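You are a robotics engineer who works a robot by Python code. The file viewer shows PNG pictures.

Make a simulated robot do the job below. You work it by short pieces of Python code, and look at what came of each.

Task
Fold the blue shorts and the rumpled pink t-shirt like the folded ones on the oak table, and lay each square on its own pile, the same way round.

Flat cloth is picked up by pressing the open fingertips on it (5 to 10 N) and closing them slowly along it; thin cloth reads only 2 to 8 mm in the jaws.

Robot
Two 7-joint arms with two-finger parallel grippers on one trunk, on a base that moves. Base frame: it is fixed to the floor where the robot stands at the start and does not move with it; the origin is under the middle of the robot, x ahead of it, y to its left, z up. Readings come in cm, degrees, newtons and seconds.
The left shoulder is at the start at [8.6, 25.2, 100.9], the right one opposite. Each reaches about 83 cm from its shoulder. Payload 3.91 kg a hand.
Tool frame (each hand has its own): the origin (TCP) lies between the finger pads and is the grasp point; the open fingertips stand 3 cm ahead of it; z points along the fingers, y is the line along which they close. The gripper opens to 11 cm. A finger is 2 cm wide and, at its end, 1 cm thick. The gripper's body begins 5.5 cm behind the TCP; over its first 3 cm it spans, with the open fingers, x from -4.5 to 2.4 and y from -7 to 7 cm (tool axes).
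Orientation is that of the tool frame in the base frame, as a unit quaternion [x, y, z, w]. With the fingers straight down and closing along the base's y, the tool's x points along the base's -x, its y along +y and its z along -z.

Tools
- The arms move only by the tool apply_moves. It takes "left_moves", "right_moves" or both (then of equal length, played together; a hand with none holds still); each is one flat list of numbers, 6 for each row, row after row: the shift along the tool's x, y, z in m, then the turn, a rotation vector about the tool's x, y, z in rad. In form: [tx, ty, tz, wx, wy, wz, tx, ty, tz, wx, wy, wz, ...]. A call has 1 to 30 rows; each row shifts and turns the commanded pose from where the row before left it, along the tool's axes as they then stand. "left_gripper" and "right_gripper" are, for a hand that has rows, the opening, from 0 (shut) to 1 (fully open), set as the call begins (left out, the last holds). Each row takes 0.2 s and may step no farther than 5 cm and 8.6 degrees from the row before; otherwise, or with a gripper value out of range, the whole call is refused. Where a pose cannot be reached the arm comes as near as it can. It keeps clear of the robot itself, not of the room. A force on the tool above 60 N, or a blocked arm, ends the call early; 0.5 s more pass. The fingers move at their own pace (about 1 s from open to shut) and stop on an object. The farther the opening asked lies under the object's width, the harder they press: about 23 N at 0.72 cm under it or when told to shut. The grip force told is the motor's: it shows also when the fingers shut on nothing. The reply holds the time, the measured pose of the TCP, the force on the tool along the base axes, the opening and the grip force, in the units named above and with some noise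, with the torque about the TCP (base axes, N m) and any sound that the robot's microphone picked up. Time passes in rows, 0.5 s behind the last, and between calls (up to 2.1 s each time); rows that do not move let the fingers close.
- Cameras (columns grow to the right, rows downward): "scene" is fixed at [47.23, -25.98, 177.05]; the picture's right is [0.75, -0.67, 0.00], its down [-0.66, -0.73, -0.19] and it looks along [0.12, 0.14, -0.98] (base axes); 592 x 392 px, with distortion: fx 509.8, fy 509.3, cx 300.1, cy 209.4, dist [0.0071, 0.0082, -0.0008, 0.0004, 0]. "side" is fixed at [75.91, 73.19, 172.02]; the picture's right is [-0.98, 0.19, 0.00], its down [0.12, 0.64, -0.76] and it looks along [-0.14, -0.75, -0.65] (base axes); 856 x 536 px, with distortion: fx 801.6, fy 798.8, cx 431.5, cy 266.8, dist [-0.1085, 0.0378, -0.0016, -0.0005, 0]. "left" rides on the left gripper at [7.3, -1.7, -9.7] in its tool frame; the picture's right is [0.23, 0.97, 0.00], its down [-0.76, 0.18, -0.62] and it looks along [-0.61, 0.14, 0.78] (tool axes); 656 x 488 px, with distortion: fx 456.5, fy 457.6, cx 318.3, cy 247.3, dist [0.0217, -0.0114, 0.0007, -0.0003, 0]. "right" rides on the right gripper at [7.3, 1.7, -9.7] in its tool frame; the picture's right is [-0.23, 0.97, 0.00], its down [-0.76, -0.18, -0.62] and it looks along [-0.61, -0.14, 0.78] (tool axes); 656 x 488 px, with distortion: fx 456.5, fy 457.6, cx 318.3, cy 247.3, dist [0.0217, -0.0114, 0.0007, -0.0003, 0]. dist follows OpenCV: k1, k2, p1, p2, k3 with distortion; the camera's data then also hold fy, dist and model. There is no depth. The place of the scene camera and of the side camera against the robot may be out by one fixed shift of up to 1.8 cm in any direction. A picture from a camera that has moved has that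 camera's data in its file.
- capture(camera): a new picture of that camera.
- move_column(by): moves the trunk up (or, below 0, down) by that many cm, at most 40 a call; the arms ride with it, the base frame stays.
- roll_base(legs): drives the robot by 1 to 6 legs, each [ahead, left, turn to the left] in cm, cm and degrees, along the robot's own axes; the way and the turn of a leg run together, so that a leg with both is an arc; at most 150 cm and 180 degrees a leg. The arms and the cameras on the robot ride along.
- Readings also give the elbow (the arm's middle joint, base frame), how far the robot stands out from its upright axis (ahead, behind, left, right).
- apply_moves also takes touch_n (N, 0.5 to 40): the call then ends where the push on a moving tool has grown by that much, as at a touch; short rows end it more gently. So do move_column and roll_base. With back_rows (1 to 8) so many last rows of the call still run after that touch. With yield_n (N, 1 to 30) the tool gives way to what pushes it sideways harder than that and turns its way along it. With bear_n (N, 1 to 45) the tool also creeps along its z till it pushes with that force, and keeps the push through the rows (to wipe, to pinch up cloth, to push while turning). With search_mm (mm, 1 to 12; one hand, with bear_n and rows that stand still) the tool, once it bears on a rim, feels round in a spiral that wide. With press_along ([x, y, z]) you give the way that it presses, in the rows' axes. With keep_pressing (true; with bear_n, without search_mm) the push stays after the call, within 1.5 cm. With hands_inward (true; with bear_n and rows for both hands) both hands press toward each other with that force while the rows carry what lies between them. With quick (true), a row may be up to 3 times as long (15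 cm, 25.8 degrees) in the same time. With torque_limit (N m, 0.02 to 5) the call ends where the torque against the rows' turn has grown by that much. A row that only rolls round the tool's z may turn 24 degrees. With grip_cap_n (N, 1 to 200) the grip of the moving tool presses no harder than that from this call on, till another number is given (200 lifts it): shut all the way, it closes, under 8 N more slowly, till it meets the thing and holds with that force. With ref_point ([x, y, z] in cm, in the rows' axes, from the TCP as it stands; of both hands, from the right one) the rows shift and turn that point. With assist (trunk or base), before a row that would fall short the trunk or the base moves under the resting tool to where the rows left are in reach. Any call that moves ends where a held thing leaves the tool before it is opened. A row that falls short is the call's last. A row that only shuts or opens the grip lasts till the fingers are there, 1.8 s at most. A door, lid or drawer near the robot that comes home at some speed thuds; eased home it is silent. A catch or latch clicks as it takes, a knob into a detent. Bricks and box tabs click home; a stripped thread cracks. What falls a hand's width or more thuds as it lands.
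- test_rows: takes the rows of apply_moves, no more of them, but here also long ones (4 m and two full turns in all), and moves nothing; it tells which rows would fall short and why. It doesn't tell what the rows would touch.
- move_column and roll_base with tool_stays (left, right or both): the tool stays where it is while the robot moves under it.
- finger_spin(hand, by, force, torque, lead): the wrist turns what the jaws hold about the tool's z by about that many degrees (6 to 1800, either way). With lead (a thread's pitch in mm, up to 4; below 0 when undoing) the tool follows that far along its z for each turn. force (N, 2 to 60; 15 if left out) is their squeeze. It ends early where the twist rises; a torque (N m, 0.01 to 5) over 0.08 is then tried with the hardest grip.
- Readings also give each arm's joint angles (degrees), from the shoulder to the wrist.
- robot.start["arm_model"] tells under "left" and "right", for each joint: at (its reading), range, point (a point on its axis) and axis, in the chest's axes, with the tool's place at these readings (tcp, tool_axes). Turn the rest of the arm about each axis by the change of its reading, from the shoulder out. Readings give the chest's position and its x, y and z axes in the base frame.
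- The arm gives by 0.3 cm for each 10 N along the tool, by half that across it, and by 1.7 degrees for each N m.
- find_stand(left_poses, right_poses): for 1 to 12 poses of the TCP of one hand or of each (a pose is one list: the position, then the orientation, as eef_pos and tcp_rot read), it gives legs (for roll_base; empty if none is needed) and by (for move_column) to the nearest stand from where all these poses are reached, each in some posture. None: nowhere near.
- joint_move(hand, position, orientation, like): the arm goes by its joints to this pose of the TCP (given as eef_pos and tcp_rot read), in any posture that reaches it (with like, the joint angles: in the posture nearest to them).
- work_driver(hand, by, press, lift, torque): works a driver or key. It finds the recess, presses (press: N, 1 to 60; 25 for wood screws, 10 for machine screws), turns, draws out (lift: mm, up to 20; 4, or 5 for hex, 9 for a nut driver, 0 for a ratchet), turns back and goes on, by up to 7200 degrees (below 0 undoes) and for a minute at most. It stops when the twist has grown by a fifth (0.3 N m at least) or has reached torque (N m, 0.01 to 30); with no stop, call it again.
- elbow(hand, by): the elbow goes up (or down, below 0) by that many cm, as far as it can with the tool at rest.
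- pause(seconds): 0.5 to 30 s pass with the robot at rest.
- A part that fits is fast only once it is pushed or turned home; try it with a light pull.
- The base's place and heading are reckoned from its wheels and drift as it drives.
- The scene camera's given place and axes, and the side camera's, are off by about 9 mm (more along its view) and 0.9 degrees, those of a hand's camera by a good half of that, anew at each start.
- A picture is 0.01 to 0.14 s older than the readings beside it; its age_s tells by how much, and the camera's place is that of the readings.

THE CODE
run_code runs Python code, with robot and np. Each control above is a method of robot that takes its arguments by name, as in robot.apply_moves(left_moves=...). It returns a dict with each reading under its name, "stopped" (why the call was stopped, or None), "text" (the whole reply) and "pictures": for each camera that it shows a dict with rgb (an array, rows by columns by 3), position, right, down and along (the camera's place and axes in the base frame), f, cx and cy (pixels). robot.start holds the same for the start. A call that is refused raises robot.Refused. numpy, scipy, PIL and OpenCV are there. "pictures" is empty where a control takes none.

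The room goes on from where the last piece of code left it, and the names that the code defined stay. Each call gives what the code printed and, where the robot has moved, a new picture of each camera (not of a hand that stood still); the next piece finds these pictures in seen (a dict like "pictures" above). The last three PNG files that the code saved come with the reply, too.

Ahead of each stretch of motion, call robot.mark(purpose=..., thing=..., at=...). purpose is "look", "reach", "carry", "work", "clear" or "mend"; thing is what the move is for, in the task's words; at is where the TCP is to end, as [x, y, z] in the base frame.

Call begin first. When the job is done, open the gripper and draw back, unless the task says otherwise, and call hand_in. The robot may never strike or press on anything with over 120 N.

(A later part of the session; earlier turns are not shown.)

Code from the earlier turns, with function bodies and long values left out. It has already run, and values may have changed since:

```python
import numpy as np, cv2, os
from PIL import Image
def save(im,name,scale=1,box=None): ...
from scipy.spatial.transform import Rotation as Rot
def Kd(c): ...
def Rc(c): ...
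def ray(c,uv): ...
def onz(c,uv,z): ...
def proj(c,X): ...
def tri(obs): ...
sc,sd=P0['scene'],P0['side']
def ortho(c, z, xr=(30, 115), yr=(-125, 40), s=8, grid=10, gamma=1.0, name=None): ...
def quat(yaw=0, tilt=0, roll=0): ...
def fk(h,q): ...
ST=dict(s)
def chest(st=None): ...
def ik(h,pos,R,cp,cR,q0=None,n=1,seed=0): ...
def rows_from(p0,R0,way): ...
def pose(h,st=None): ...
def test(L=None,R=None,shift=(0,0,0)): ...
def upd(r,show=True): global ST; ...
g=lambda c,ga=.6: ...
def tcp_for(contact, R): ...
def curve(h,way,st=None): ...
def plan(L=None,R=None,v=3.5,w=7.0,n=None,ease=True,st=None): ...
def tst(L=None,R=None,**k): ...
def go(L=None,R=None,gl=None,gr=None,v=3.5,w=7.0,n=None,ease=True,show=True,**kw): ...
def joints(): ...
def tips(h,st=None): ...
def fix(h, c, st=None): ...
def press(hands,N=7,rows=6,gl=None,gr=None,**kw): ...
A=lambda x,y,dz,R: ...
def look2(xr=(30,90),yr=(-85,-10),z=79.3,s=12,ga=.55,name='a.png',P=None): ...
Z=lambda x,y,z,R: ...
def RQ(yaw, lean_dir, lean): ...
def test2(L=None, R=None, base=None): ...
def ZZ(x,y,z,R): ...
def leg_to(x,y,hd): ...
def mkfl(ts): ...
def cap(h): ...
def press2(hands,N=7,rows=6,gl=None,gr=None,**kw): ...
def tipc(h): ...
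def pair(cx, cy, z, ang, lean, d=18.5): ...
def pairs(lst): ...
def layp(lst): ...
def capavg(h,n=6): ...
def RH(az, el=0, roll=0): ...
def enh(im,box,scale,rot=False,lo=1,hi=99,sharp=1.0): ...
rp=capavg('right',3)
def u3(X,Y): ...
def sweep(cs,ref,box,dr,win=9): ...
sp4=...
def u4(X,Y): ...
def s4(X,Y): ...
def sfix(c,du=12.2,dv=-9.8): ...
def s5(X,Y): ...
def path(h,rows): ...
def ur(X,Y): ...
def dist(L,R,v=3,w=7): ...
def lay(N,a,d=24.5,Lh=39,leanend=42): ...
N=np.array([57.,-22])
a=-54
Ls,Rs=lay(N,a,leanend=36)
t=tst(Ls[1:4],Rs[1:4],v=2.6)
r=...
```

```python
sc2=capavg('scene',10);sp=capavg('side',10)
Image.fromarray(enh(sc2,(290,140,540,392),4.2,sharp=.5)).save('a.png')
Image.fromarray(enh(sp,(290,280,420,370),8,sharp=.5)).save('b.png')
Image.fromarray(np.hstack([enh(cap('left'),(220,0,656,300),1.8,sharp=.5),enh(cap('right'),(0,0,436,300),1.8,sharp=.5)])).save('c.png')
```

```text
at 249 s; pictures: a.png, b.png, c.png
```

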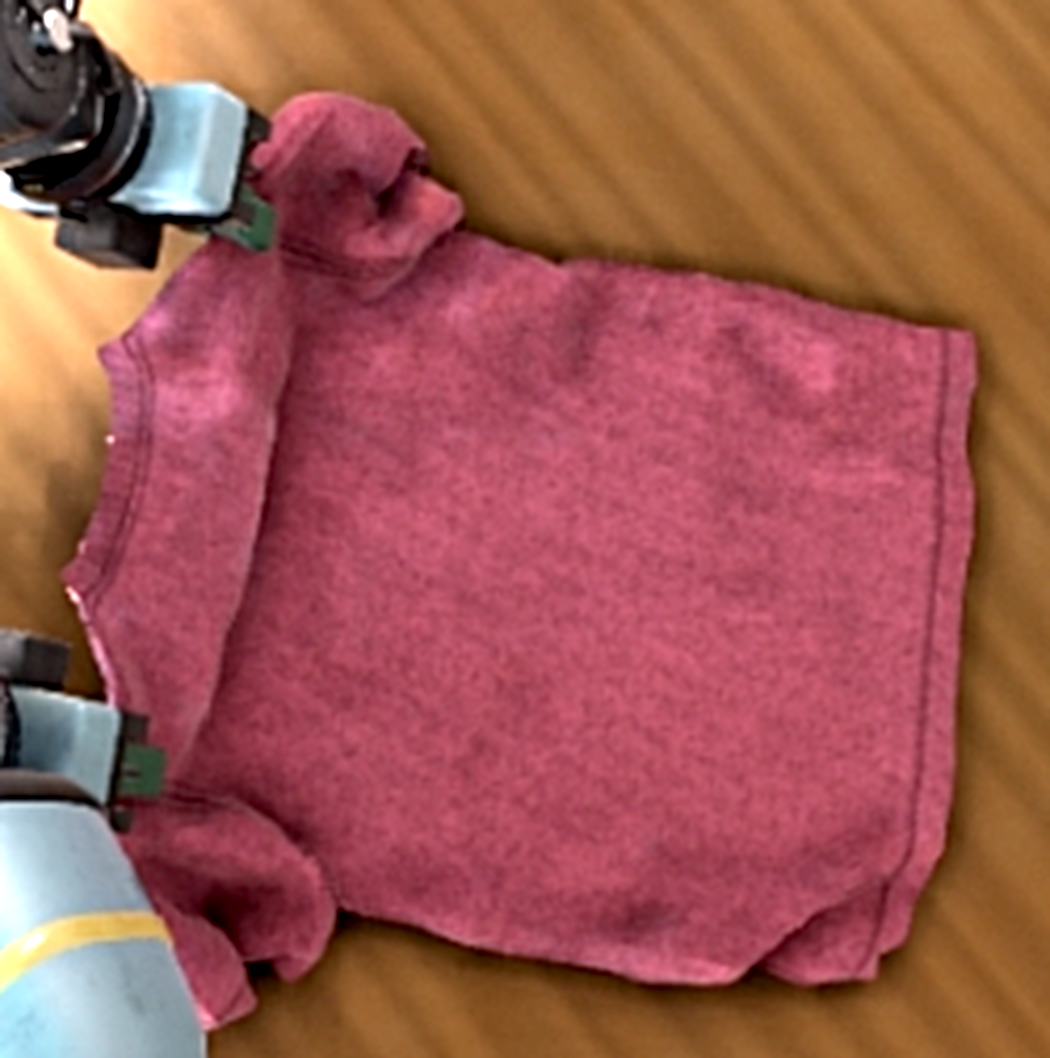

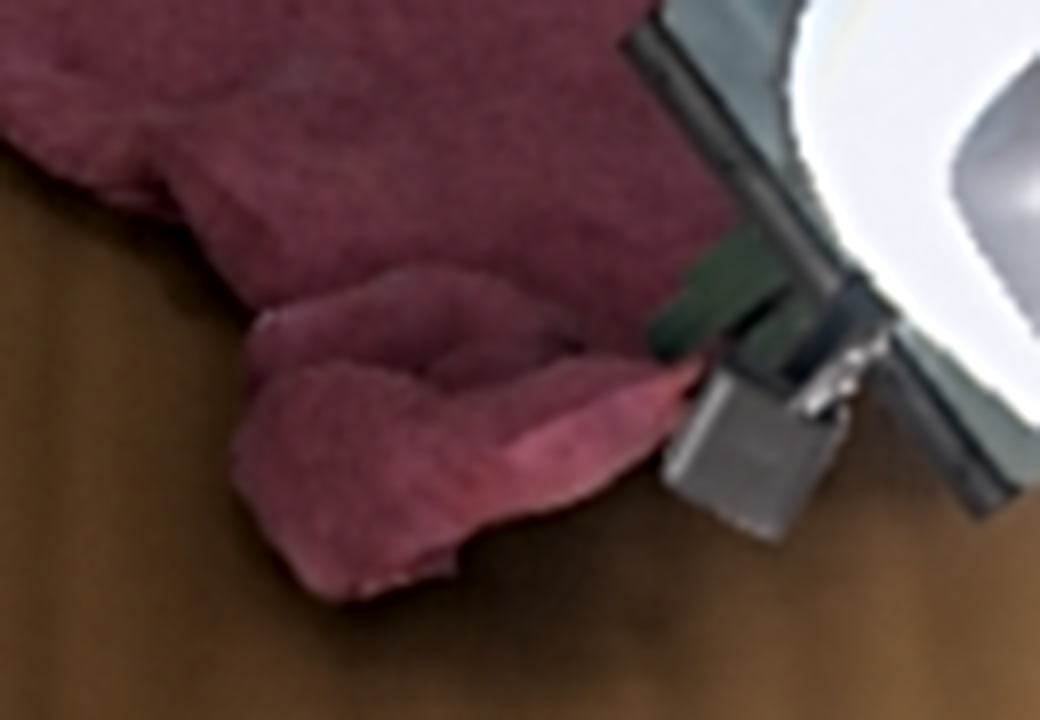

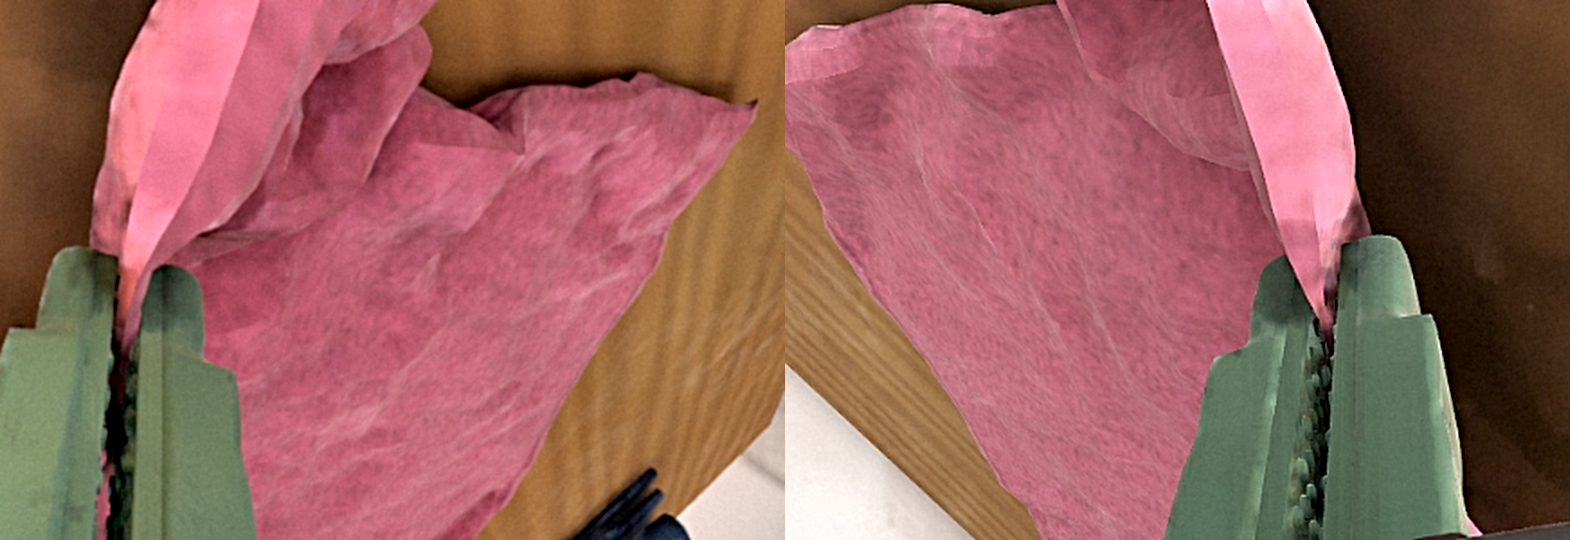

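```python
ua=np.array([np.cos(np.radians(a)),np.sin(np.radians(a))]);un=np.array([-ua[1],ua[0]])
def PP(s_,z,ln,d): 
    c=N+ua*s_;return pair(c[0],c[1],z,a,ln,d)
W1=[PP(-0.3,80.0,44,25.3)]
W2=[PP(1.2,80.1,45,33),PP(3.5,80.0,45,46)]
print(tst([w[0] for w in W1+W2],[w[1] for w in W1+W2],v=2)[:400])
joints()
```

```text
10 rows: every row is in reach
left [91.5, 69.0, -120.4, 123.6, 16.2, -40.0, -14.3] elbow [63.71, 18.8, 117.7]
right [92.3, -13.0, -120.9, 100.2, 48.2, -94.2, 52.9] elbow [35.88, -48.2, 113.9]
chest [18.54, -16.73, 123.1] base [17.65, -15.85, -36.2]
at 249 s; pictures: scene, side
```

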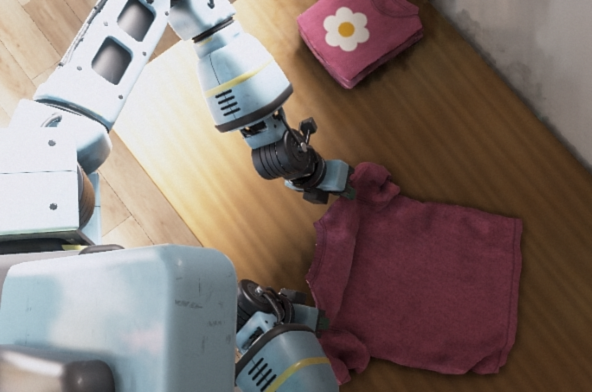

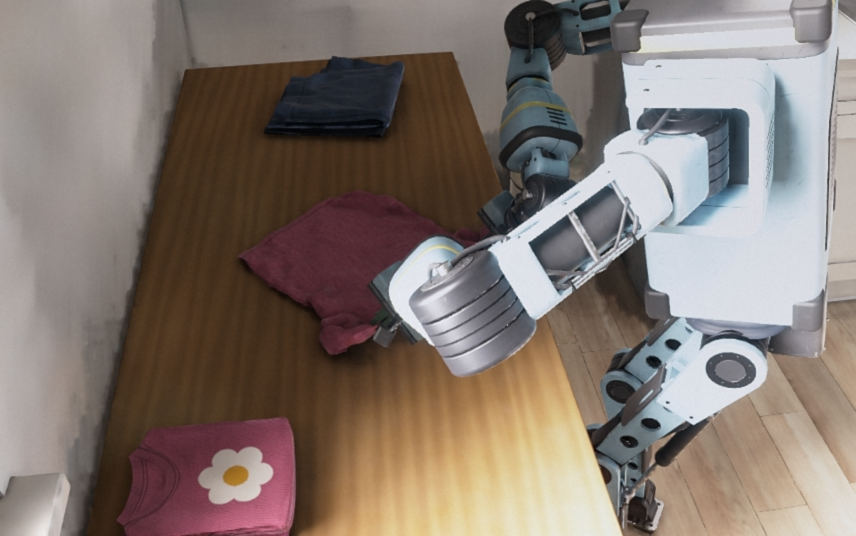

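```python
print(tipc('left'), tipc('right'))
robot.mark(purpose="work",thing="pink t-shirt: set the shoulders down",at=W1[0][1][0].round(1).tolist())
r=go([w[0] for w in W1],[w[1] for w in W1],v=1.5)
sc2=capavg('scene',6);sp=capavg('side',6)
Image.fromarray(enh(sc2,(270,130,540,392),3.8,sharp=.5)).save('a.png')
Image.fromarray(enh(sp,(290,280,430,380),7,sharp=.5)).save('b.png')
```

```text
[ 68.79 -17.14  82.57] [ 48.89 -31.51  82.62]
t 250.7 L [65.85, -12.64, 82.08] F[-0.3, -0.4, -0.5] gap 0.25 g 23.1 | R [45.41, -27.48, 82.11] F[-0.8, 0.1, -1.5] gap 0.25 g 22.8 | stopped: None
    ["left joints allow a turn about the tool's z of: [190.0, -300.0]", "right joints allow a turn about the tool's z of: [170.0, 0.0]", 'stops so far: 1']
at 251 s; pictures: scene, right, left, side, a.png, b.png
```

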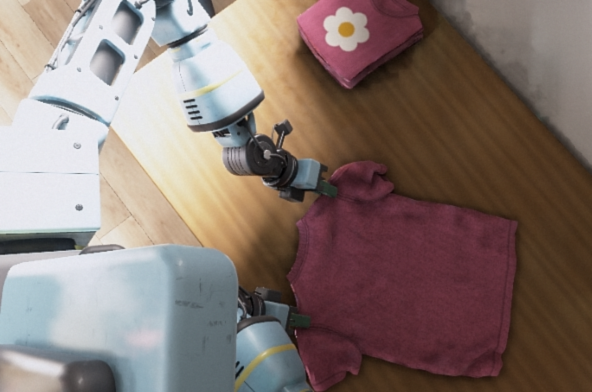

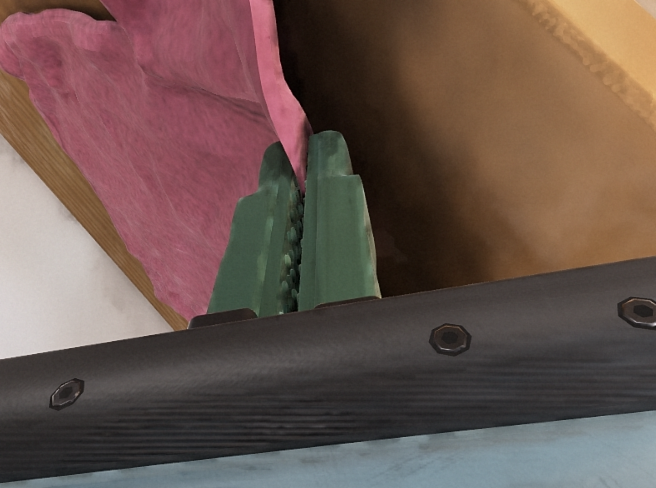

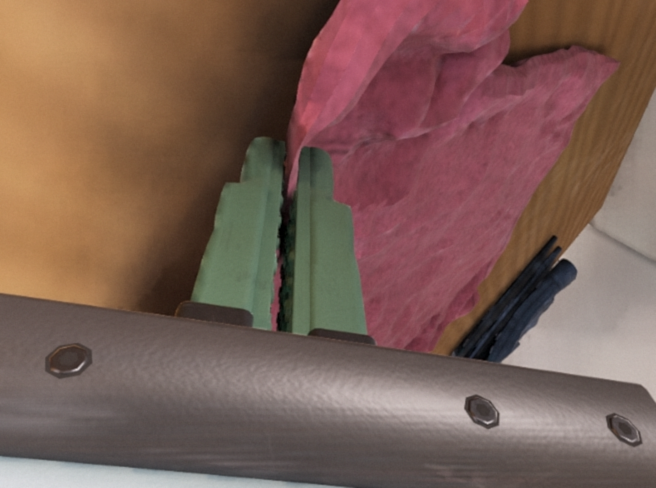

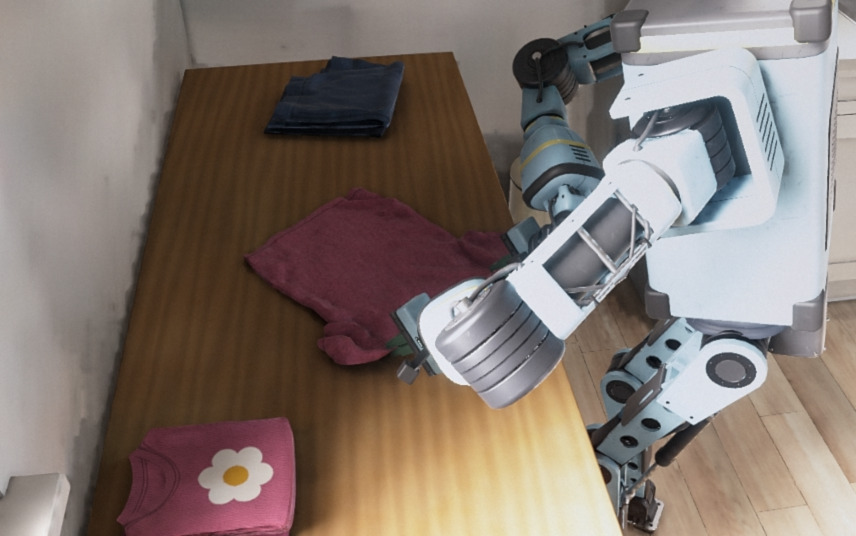

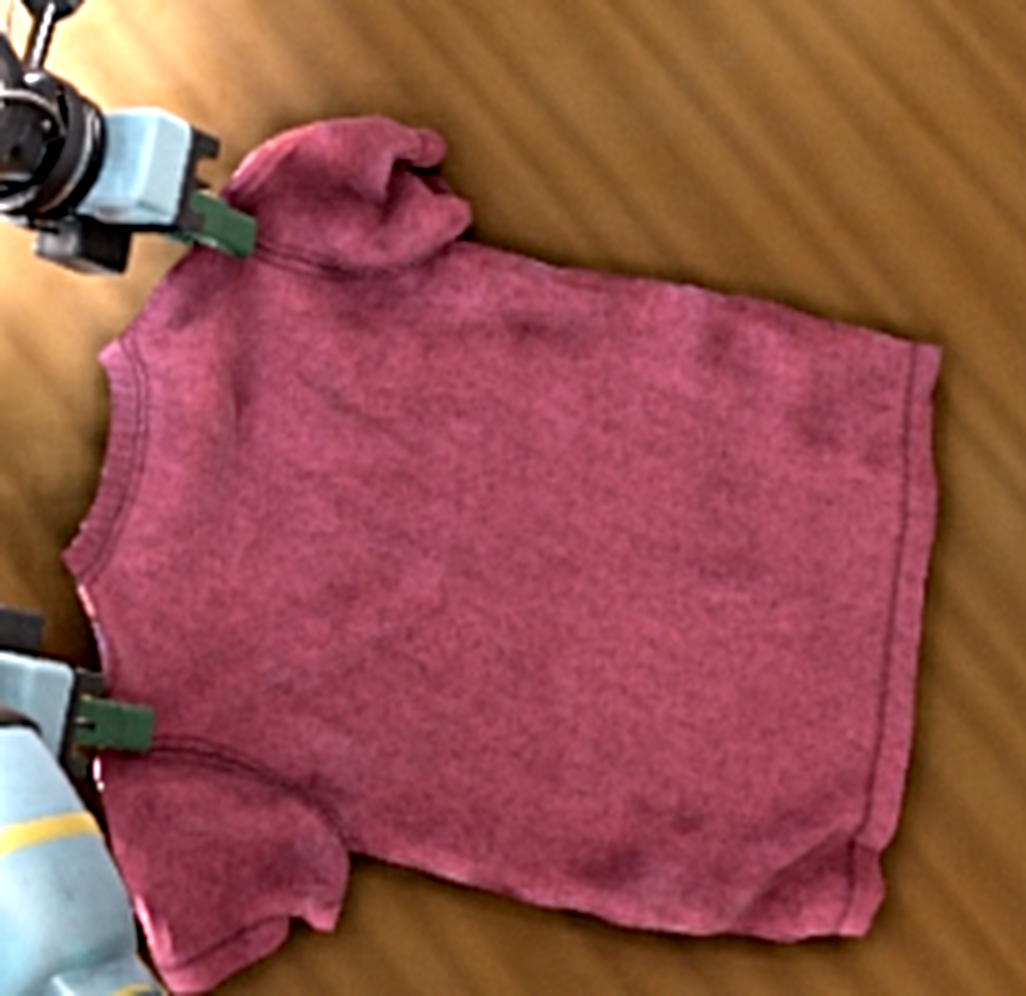

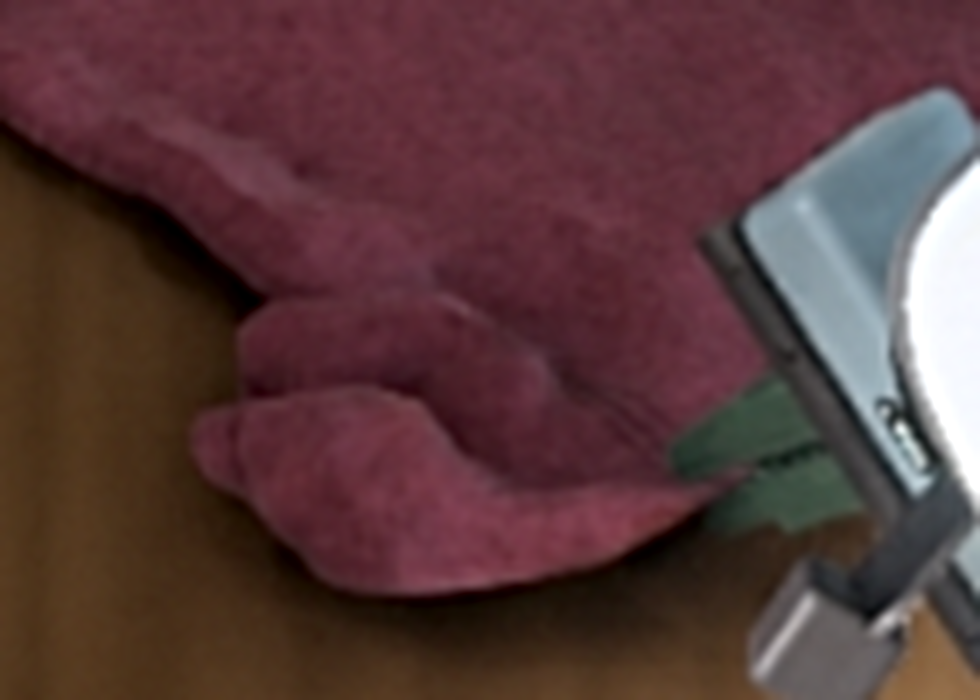

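```python
t0=tipc('left')[:2].copy();RL=pose('left')[1]
def LP(da,dn,z,R_=None): 
    q=t0+ua*da+un*dn;return ZZ(q[0],q[1],z,R_ or RL)
L=[LP(0.2,0.5,79.9),LP(1.6,3,79.75),LP(3.8,7,79.7),LP(4.0,11,79.7),LP(3.2,15.5,79.9)]
t=tst(L,None,v=1.4);print(t[:300])
if 'short' not in t:
    robot.mark(purpose="work",thing="pink t-shirt: smooth the far sleeve outward",at=L[-1][0].round(1).tolist())
    r=go(L,None,gl=2.4,v=1.4)
    sc2=capavg('scene',6);sp=capavg('side',6)
    Image.fromarray(enh(sc2,(270,100,540,392),3.4,sharp=.5)).save('a.png')
    Image.fromarray(enh(sp,(250,280,430,410),6,sharp=.5)).save('b.png')
```

```text
14 rows: every row is in reach
t 254.2 L [80.36, -6.16, 82.13] F[-0.2, -0.2, -0.6] gap 2.36 g 0.1 | R [45.41, -27.51, 82.13] F[-0.9, 0.1, -1.6] gap 0.25 g 23.4 | stopped: None
    ["left joints allow a turn about the tool's z of: [210.0, -360.0]", 'stops so far: 1']
at 254 s; pictures: scene, left, side, a.png, b.png
```

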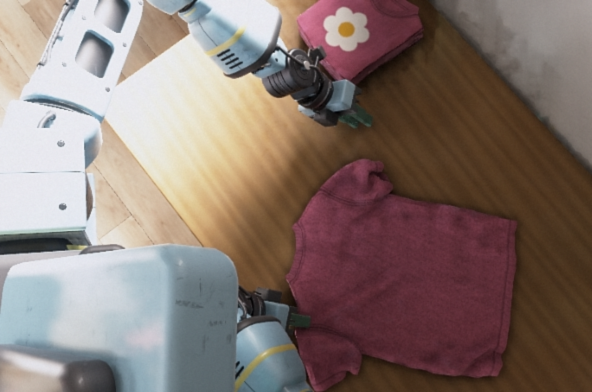

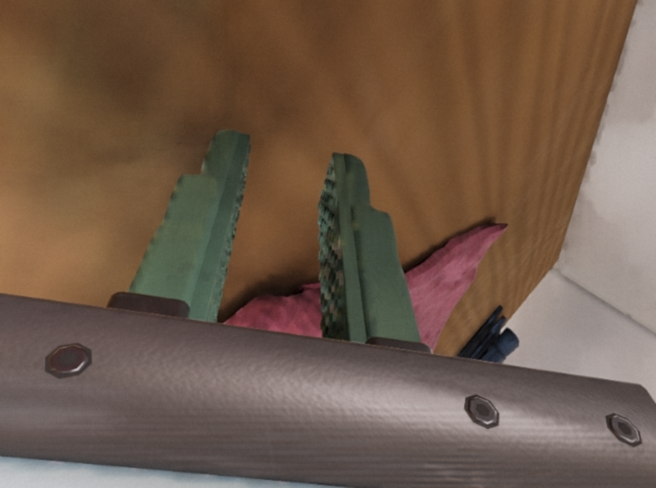

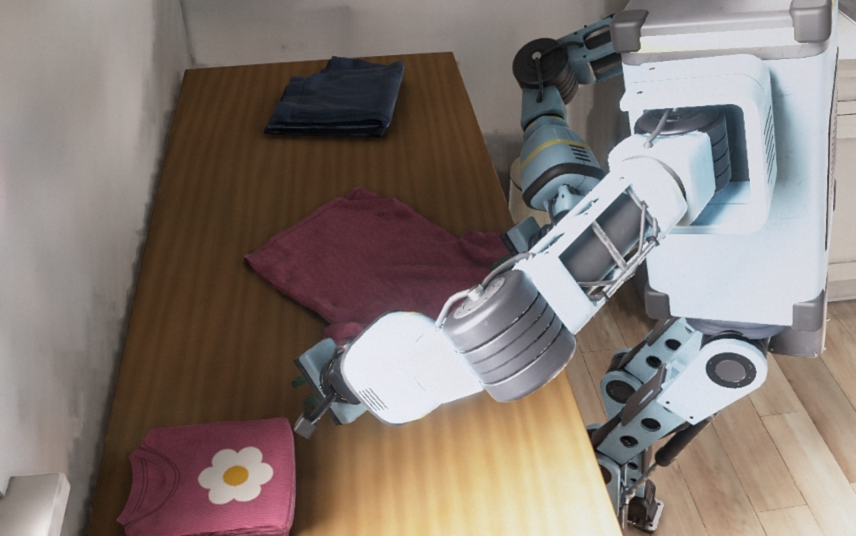

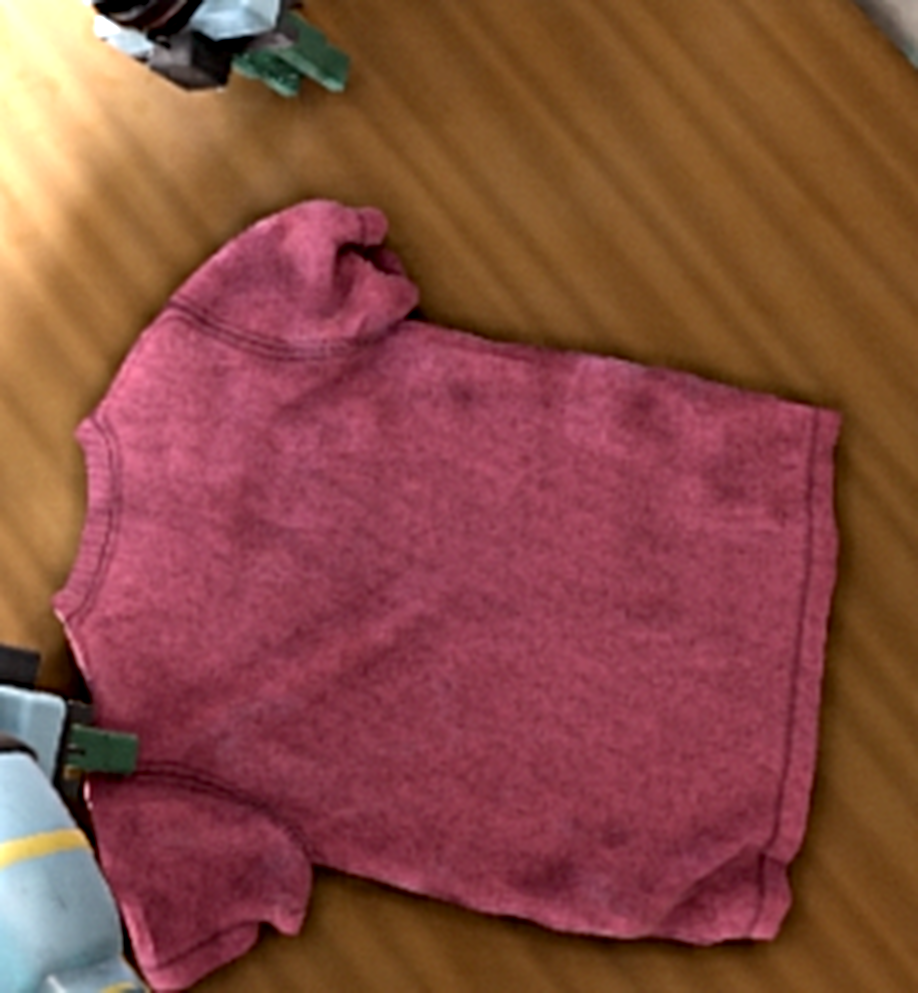

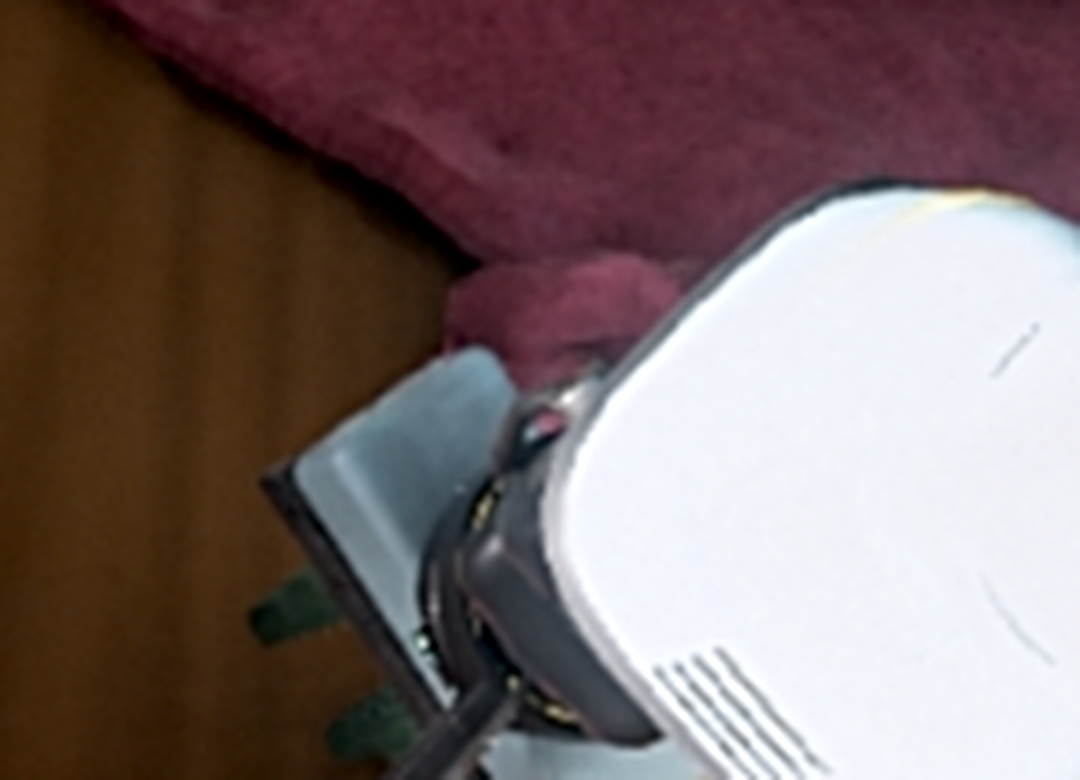

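```python
Pl,Rl=pose('left');Pr,Rr=pose('right')
def s6(X,Y): return (270+X/3.4,100+Y/3.4)
for h,R_,gp,uvs in (('left',Rl,2.36,[s6(342,76),s6(291,88)]),('right',Rr,.25,[s6(136,753)])):
    for sg in (1,-1):
        X=tipc(h)+R_.apply([0,sg*(gp/2+.5),0]);print(h,X.round(1),proj(sc2,X).round(1))
    print([np.round(u,1) for u in uvs])
```

```text
left [82.3 -8.8 81.1] [374.3 119.9]
left [80.9 -6.8 78.8] [360.9 121.5]
[array([370.6, 122.4]), array([355.6, 125.9])]
right [ 46.4 -28.8  79.5] [306.8 320.2]
right [ 46.9 -29.5  80.4] [311.6 321.4]
[array([310. , 321.5])]
at 254 s; pictures: none, as the robot has not moved
```

```python
src=np.array([onz(sc2,s6(342,76),81.1)[:2],onz(sc2,s6(291,88),78.8)[:2],onz(sc2,s6(136,753),80.5)[:2]])
dst=np.array([[82.3,-8.8],[80.9,-6.8],[46.95,-29.6]]);print((dst-src).round(1))
def simfit(src,dst,scale=True):
    zs=src[:,0]+1j*src[:,1];zd=dst[:,0]+1j*dst[:,1];ms,md=zs.mean(),zd.mean()
    k=np.sum(np.conj(zs-ms)*(zd-md))/np.sum(abs(zs-ms)**2)
    if not scale:k/=abs(k)
    def f(p):
        p=np.array(p,float);z=(p[...,0]+1j*p[...,1]-ms)*k+md;return np.stack([z.real,z.imag],-1)
    return f,k
Tf,k=simfit(src,dst);print(abs(k),np.degrees(np.angle(k)))
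LM={'collarL':(80,432),'collarR':(57,605),'shL':(170,302),'shR':(90,775),'pitL':(418,322),'pitR':(312,865),'hemL':(840,412),'hemR':(773,938),'hemRkink':(800,858),
'slvL top':(382,212),'slvL out':(320,200),'slvL under':(418,295),'slvR top':(160,992),'slvR under':(298,932),'sideL':(610,358),'sideR':(560,925)}
M={k_:Tf(onz(sc2,s6(*v),78.4)[:2]) for k_,v in LM.items()}
neck=(M['collarL']+M['collarR'])/2
cen=(M['pitL']+M['pitR'])/2; hemc=(M['hemL']+M['hemR'])/2
ax=hemc-neck;ax/=np.linalg.norm(ax);nx=np.array([-ax[1],ax[0]]);print('axis',np.degrees(np.arctan2(ax[1],ax[0])),neck)
for k_,v in M.items(): print(k_,v.round(1),'a %.1f n %.1f'%((v-neck)@ax,(v-neck)@nx))
```

```text
[[ 0.9 -0.1]
 [ 1.5  0. ]
 [ 0.3 -0.2]]
1.0211406854110054 -0.4658701856302939
axis -53.793174264577935 [ 53.09 -17.14]
collarL [ 57.  -13.8] a -0.4 n 5.1
collarR [ 49.2 -20.4] a 0.4 n -5.1
shL [ 66.2 -11.6] a 3.3 n 13.8
shR [ 44.2 -28.8] a 4.2 n -14.1
pitL [ 76.3 -22.5] a 18.0 n 15.6
pitR [ 50.1 -40.8] a 17.3 n -16.4
hemL [ 90.8 -43. ] a 43.2 n 15.1
hemR [ 66.3 -60.9] a 43.1 n -15.1
hemRkink [ 70.6 -58.9] a 44.1 n -10.6
slvL top [ 79.4 -16.1] a 14.7 n 21.8
slvL out [ 77.2 -13.1] a 10.9 n 21.8
slvL under [ 77.4 -21.3] a 17.7 n 17.2
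slvR top [ 39.2 -40.1] a 10.3 n -24.8
slvR under [ 47.  -42.9] a 17.2 n -20.1
sideL [ 83.1 -31.7] a 29.5 n 15.7
sideR [ 58.1 -52.4] a 31.4 n -16.8
at 254 s; pictures: none, as the robot has not moved
```

```python
AX=np.degrees(np.arctan2(ax[1],ax[0]))
def SP(a_,n_): return neck+ax*a_+nx*n_
def SW(a_,n_,z,yaw,ld,ln): q=SP(a_,n_);return ZZ(q[0],q[1],z,RQ(AX+yaw,AX+ld,ln))
def as7(w): return np.round(np.r_[w[0],w[1].as_quat()],4).tolist()
F1L=[SW(13.5,21.5,78.2,0,0,0),SW(10.5,9,92,0,90,15),SW(10.3,-5.5,80,0,90,32)]
F1R=[SW(41.3,13.4,78.2,180,0,0),SW(41.3,9,82,180,90,15),SW(41.3,4,79.5,180,90,42)]
r_=robot.find_stand(left_poses=[as7(w) for w in F1L],right_poses=[as7(w) for w in F1R]);print(r_['text'])
F2L=[SW(11,-22.5,78.2,0,0,0),SW(10.5,-9,92,0,-90,15),SW(10.3,5.5,80.5,0,-90,32)]
F2R=[SW(41.3,-13.4,78.2,180,0,0),SW(41.3,-9,82,180,-90,15),SW(41.3,-4,79.5,180,-90,42)]
r_=robot.find_stand(left_poses=[as7(w) for w in F2L],right_poses=[as7(w) for w in F2R]);print(r_['text'])
for w in F1L+F1R+F2L+F2R: print(w[0].round(1),(w[0]-19*w[1].apply([0,0,1])).round(1))
```

```text
legs: [[22.5, -22.5, 0.0], [0.0, 0.0, 60.0]]
by: -20.0
legs: [[22.5, -30.0, 0.0], [0.0, 0.0, 60.0]]
by: -20.0
[ 78.4 -15.3  81.2] [ 78.4 -15.3 100.2]
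[ 65.9 -20.8  94.9] [ 62.  -23.7 113.3]
[ 53.5 -29.6  82.5] [ 45.3 -35.6  98.7]
[ 88.3 -42.5  81.2] [ 88.3 -42.5 100.2]
[ 84.1 -45.6  84.9] [ 80.2 -48.5 103.3]
[ 79.1 -49.3  81.7] [ 68.8 -56.8  95.8]
[ 41.4 -39.3  81.2] [ 41.4 -39.3 100.2]
[ 52.7 -30.5  94.9] [ 56.6 -27.6 113.3]
[ 64.9 -21.3  83. ] [ 73.  -15.3  99.2]
[ 66.7 -58.4  81.2] [ 66.7 -58.4 100.2]
[ 70.9 -55.3  84.9] [ 74.8 -52.4 103.3]
[ 75.9 -51.6  81.7] [ 86.1 -44.1  95.8]
at 254 s; pictures: scene, side
```

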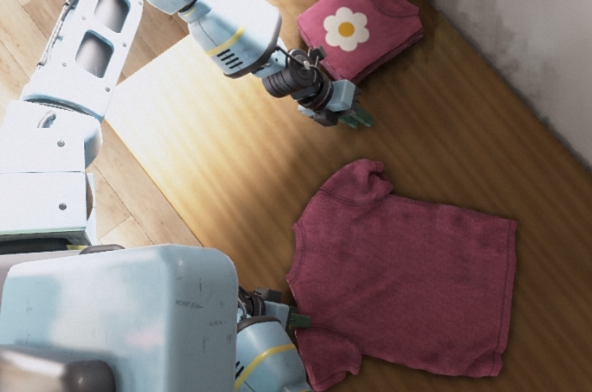

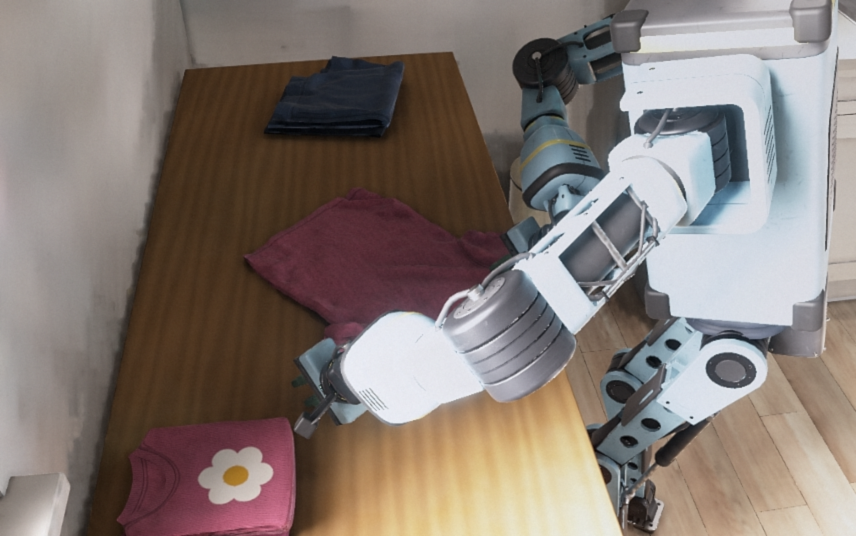

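```python
def tobase(c,b):
    T=Rot.from_euler('z',-b[2],degrees=True);d=dict(c)
    d['position']=T.apply(np.array(c['position'])-[b[0],b[1],0])
    for k_ in('right','down','along'): d[k_]=T.apply(c[k_])
    return d
spn=sfix(cap('side'))
c1=tobase(sp4 if False else sfix(sp4),(16.26,-13.81,-0.8));c2=tobase(spn,ST['robot x, y, heading'])
for nm,u1,u2 in (('bottom LF bumper',(738,325),(655,307)),('top LF bumper',(738,72),(626,33))):
    X,e=tri([(c1,u1),(c2,u2)]);print(nm,X.round(1),np.round(e,1))
print({k_:v for k_,v in ST.items() if 'chest' in k_ or 'stands' in k_})
print({k_:v for k_,v in robot.start.items() if 'chest' in k_ or 'stands' in k_})
save(sp4,'a.png',2,box=(520,0,856,536));save(spn,'b.png',2,box=(520,0,856,536));save(sd,'c.png',2,box=(520,0,856,536))
```

```text
bottom LF bumper [ 2.7 16.  90.5] [0.3 0.3]
top LF bumper [ 13.2  16.  131.6] [0.3 0.3]
{'stands out': [49.0, 28.0, 64.0, 32.0], 'chest position': [18.56, -16.72, 123.08], 'chest axes': [[0.7784, -0.569, -0.2652], [0.5901, 0.8073, 0.0], [0.2141, -0.1565, 0.9642]]}
{'stands out': [54.0, 32.0, 33.0, 60.0], 'chest position': [6.97, -0.01, 102.03], 'chest axes': [[0.8166, 0.0, -0.5772], [0.0, 1.0, 0.0], [0.5772, 0.0, 0.8166]]}
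at 254 s; pictures: a.png, b.png, c.png
```

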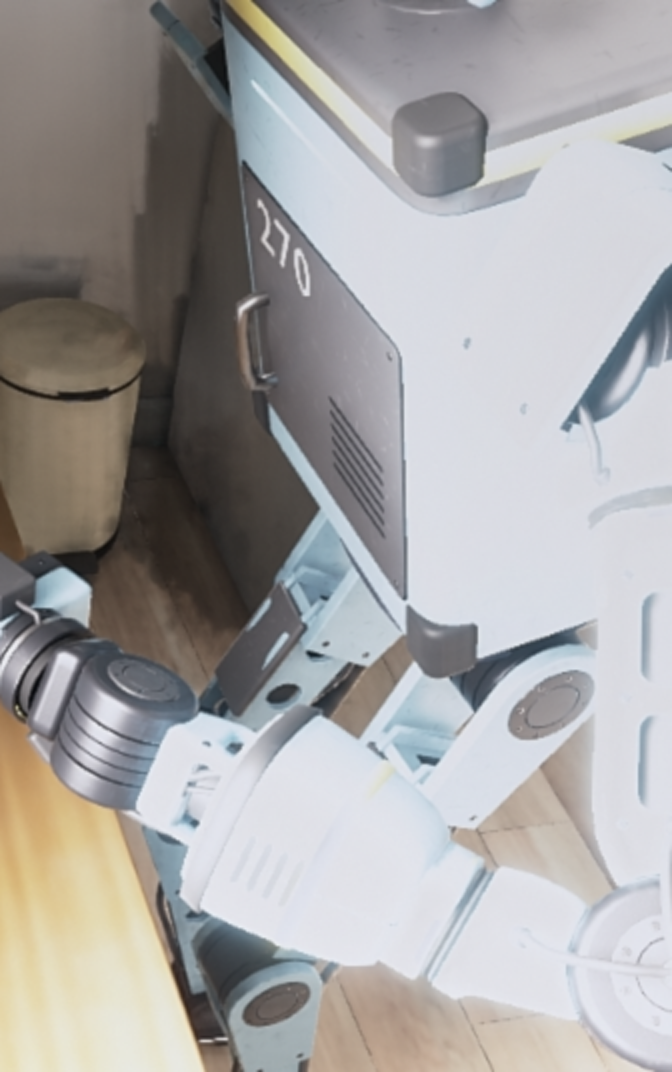

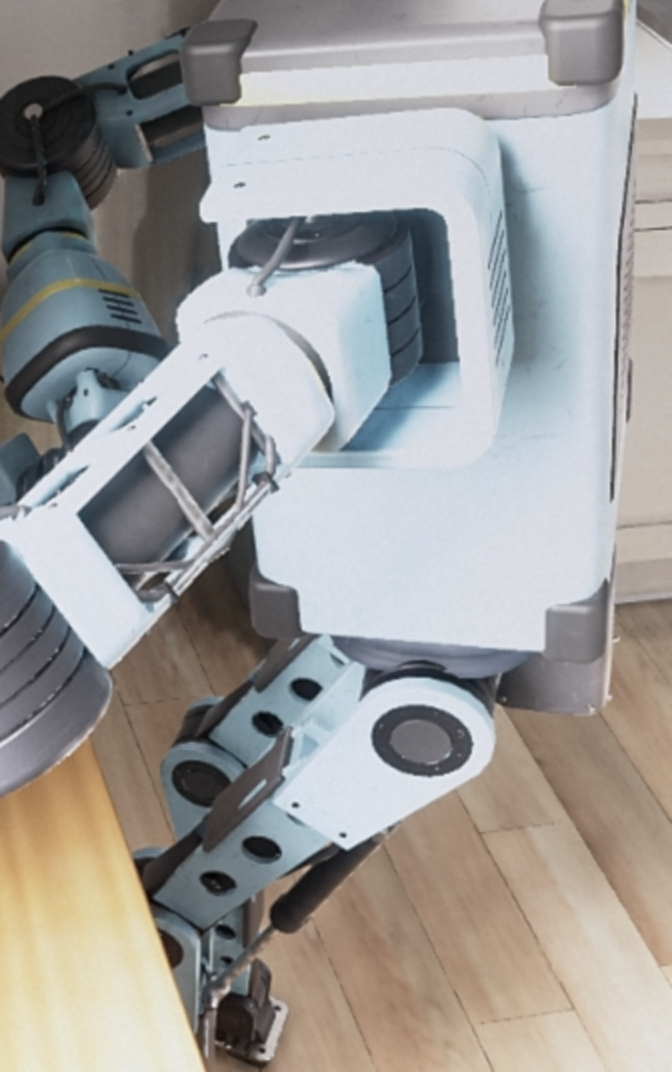

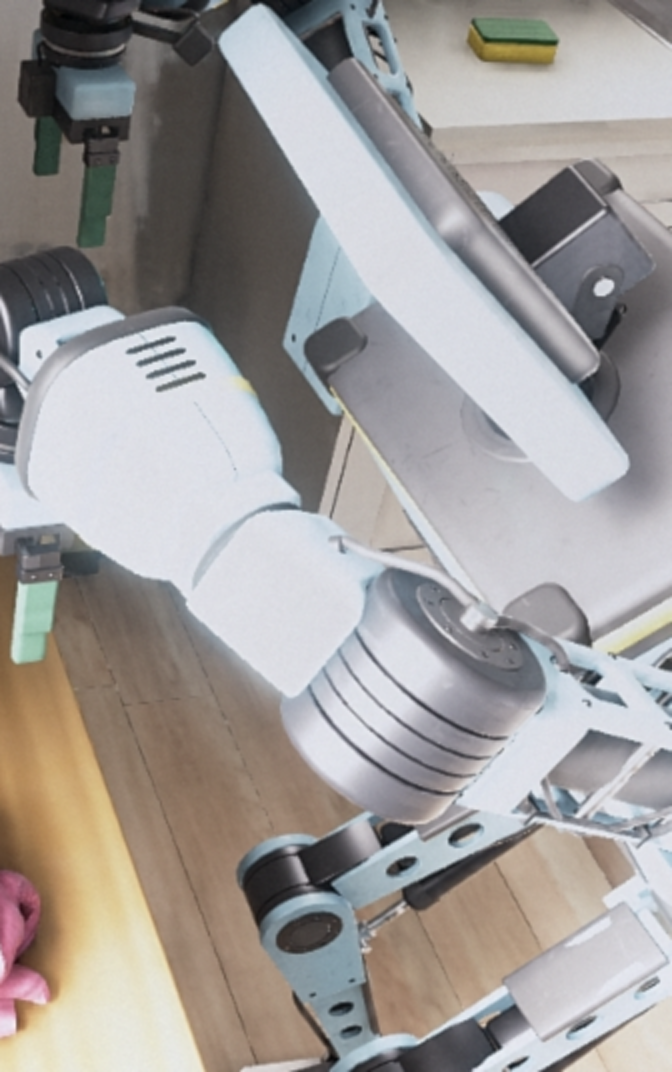

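```python
for nm,u1,u2 in (('hip',(793,351),(730,369)),('knee',(657.5,500),(600,468))):
    X,e=tri([(c1,u1),(c2,u2)]);print(nm,X.round(1),np.round(e,1))
# table edge thickness from an earlier hand picture
save(g(rp,.7),'a.png',2,box=(400,0,656,200))
def up(w,dz): return (w[0]+[0,0,dz],w[1])
def rel(h,base):
    # where the tool stands after the base has gone to 'base' with arms riding
    b0=ST['robot x, y, heading'];T=Rot.from_euler('z',base[2]-b0[2],degrees=True);p,r=pose(h)
    return T.apply(p-[b0[0],b0[1],0])+[base[0],base[1],0],T*r
F1L=[SW(13.5,21.5,78.2,0,60,12),SW(10.5,9,92,0,90,20),SW(10.3,-5.5,80,0,90,35)]
F1R=[SW(41.3,13.4,78.2,180,60,10),SW(41.3,9,82,180,90,20),SW(41.3,4,79.5,180,90,42)]
for base in ((22,-38,10),(23,-36,5),(22,-42,18),(24,-36,10),(24,-34,0)):
    pl=rel('left',base);pr=rel('right',base)
    L=[up(pl,10),up(F1L[0],10)]+F1L;R=[up(pr,10),up(F1R[0],10)]+F1R
    print(base,test2(L,R,base=base)[:420]);print()
```

```text
hip [-10.4  14.1  80.7] [0.1 0.1]
knee [ 5.8 14.4 44.8] [0.4 0.4]
(22, -38, 10) every row is in reach

(23, -36, 5) every row is in reach

(22, -42, 18) every row is in reach

(24, -36, 10) every row is in reach

(24, -34, 0) every row is in reach
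at 254 s; pictures: scene, side, a.png
```

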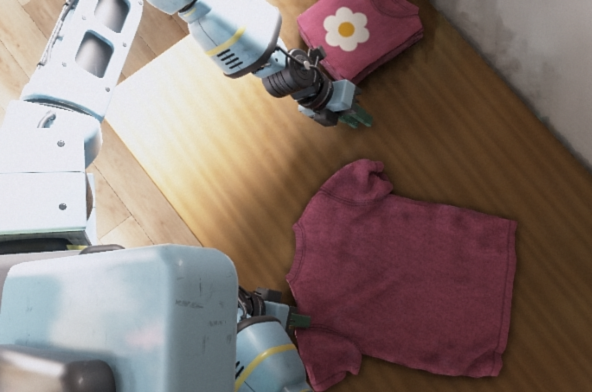

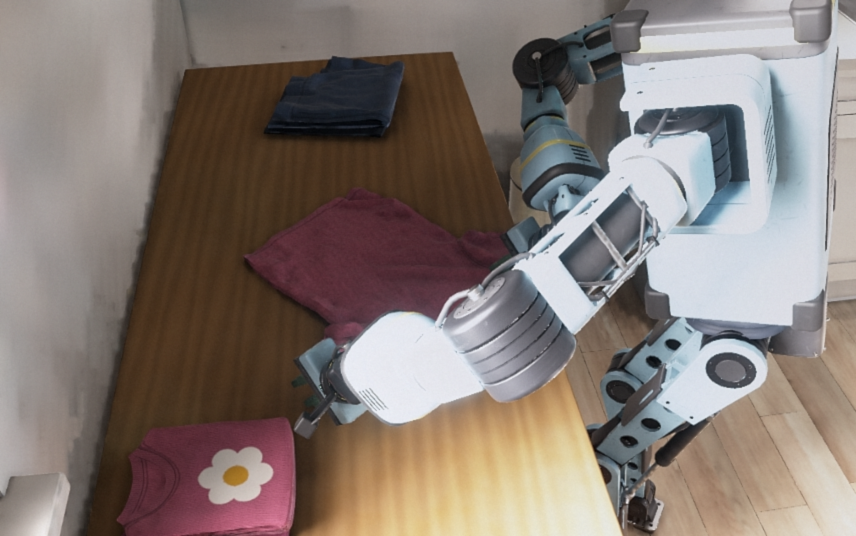

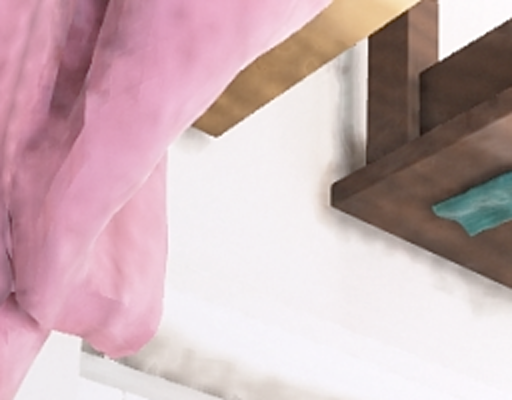

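```python
F2L=[SW(11,-22.5,78.2,0,0,0),SW(10.5,-9,92,0,-90,15),SW(10.3,5.5,80.5,0,-90,35)]
F2R=[SW(41.3,-13.4,78.2,180,0,0),SW(41.3,-9,82,180,-90,15),SW(41.3,-4,79.5,180,-90,40)]
F1L=[SW(13.5,21.5,78.2,0,60,8),SW(10.5,9,92,0,90,20),SW(10.3,-5.5,80,0,90,35)]
F1R=[SW(41.3,13.4,78.2,180,60,4),SW(41.3,9,82,180,90,20),SW(41.3,4,79.5,180,90,42)]
for base in ((22,-42,10),(23,-44,15),(24,-42,10),(22,-45,20),(24,-46,10),(25,-44,5)):
    pl=rel('left',base);pr=rel('right',base)
    L=[up(pl,10),up(F1L[0],10)]+F1L+[up(F1L[-1],8),up(F2L[0],8)]+F2L;R=[up(pr,10),up(F1R[0],10)]+F1R+[up(F1R[-1],8),up(F2R[0],8)]+F2R
    print(base,test2(L,R,base=base)[:520]);print()
```

```text
(22, -42, 10) right hand would fall short: row 3, 10 (row 3: the arm is stretched; short by 4.5 cm and 0.0 degrees; the last pose is in reach with the trunk moved by -10.0 cm; with assist the robot looks for a place from which the rows are in reach)

(23, -44, 15) every row is in reach

(24, -42, 10) every row is in reach

(22, -45, 20) every row is in reach

(24, -46, 10) right hand would fall short: row 3, 10 (row 3: the arm is stretched; short by 3.8 cm and 0.0 degrees; the last pose is in reach with the trunk moved by -10.0 cm; with assist the robot looks for a place from which the rows are in reach)

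(25, -44, 5) right hand would fall short: row 3, 10 (row 3: the arm is stretched; short by 5.6 cm and 0.0 degrees; the last pose is in reach with the trunk moved by -10.0 cm; with assist the robot looks for a place from which the rows are in reach)
at 254 s; pictures: scene, side
```

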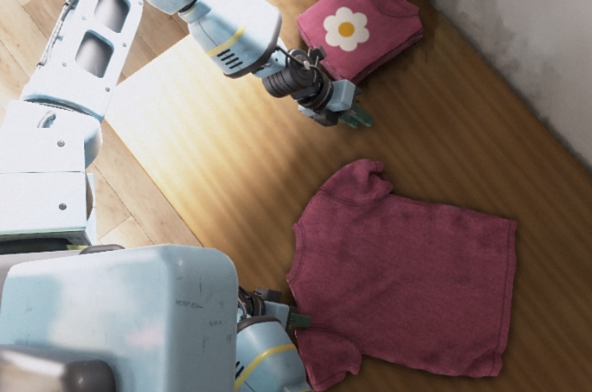

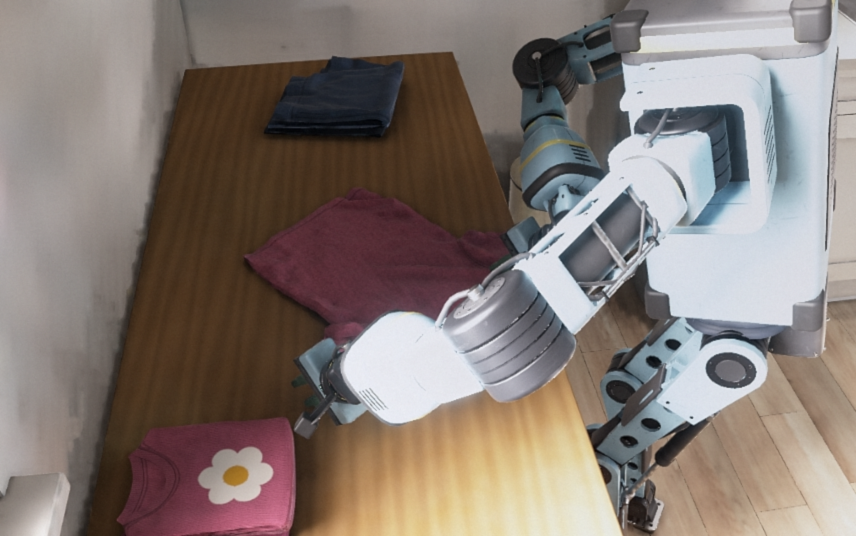

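```python
BF=(24.5,-43,15)
def back(w,base):
    b0=ST['robot x, y, heading'];Tn=Rot.from_euler('z',b0[2]-base[2],degrees=True)
    return (Tn.apply(np.array(w[0],float)-[base[0],base[1],0])+[b0[0],b0[1],0],Tn*w[1])
HL=SW(12,20,91,0,60,8);HR=SW(42,12.5,90,180,60,6)
Pr,Rr=pose('right');Pl,Rl=pose('left')
tr=tipc('right');tl=tipc('left')
R=[ZZ(*(tr+np.r_[-ua*3.6,0.9]),Rr),ZZ(*(tr+np.r_[-ua*2.5,8]),RQ(30,-54,30)),back(HR,BF)]
L=[ZZ(*(tl+[-1,-1,4]),Rl),ZZ(*(tl+[-4,-8,10]),RQ(-135,-50,30)),back(HL,BF)]
t=tst(L,R,v=3.2);print(t[:400]); print(L[-1][0].round(1),R[-1][0].round(1))
if 'short' not in t:
    robot.mark(purpose="clear",thing="pink t-shirt: let go of the near shoulder",at=R[1][0].round(1).tolist())
    r=upd(robot.apply_moves(right_moves=[0.]*6*2,right_gripper=2.2/11))
    r=go(L[:2],R[:2],v=2.2)
    robot.mark(purpose="reach",thing="pink t-shirt: far sleeve and far hem corner",at=HR[0].round(1).tolist())
    r=go(L[2:],R[2:],gl=5,gr=4.6,v=3.8)
    P0=look2(xr=(32,105),yr=(-75,10),z=78.5,s=8)
```

```text
20 rows: every row is in reach
[ 71.6 -38.4  94. ] [ 56.7 -65.5  93. ]
t 254.9 L [80.36, -6.15, 82.13] F[0.1, -0.2, -0.7] gap 2.36 g 0.1 | R [45.41, -27.51, 82.13] F[-1.0, -0.1, -1.7] gap 2.17 g 0.1 | stopped: None
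    ["right joints allow a turn about the tool's z of: [170.0, 0.0]", 'stops so far: 1']
t 257.5 L [76.53, -14.69, 92.56] F[-0.1, 0.2, -0.6] gap 2.36 g 0.1 | R [44.18, -25.94, 90.53] F[-1.0, 0.3, -1.1] gap 2.17 g 0.1 | stopped: None
    ["left joints allow a turn about the tool's z of: [140.0, -220.0]", "right joints allow a turn about the tool's z of: [120.0, -90.0]", 'stops so far: 1']
t 260.8 L [71.55, -38.4, 94.04] F[0.4, 0.1, -0.7] gap 4.96 g 0.1 | R [56.8, -65.48, 93.05] F[-0.7, 0.7, -0.2] gap 4.56 g 0.1 | stopped: None
    ["left joints allow a turn about the tool's z of: [160.0, -180.0]", "right joints allow a turn about the tool's z of: [240.0, -100.0]", 'stops so far: 1']
at 261 s; pictures: scene, right, left, side, a.png
```

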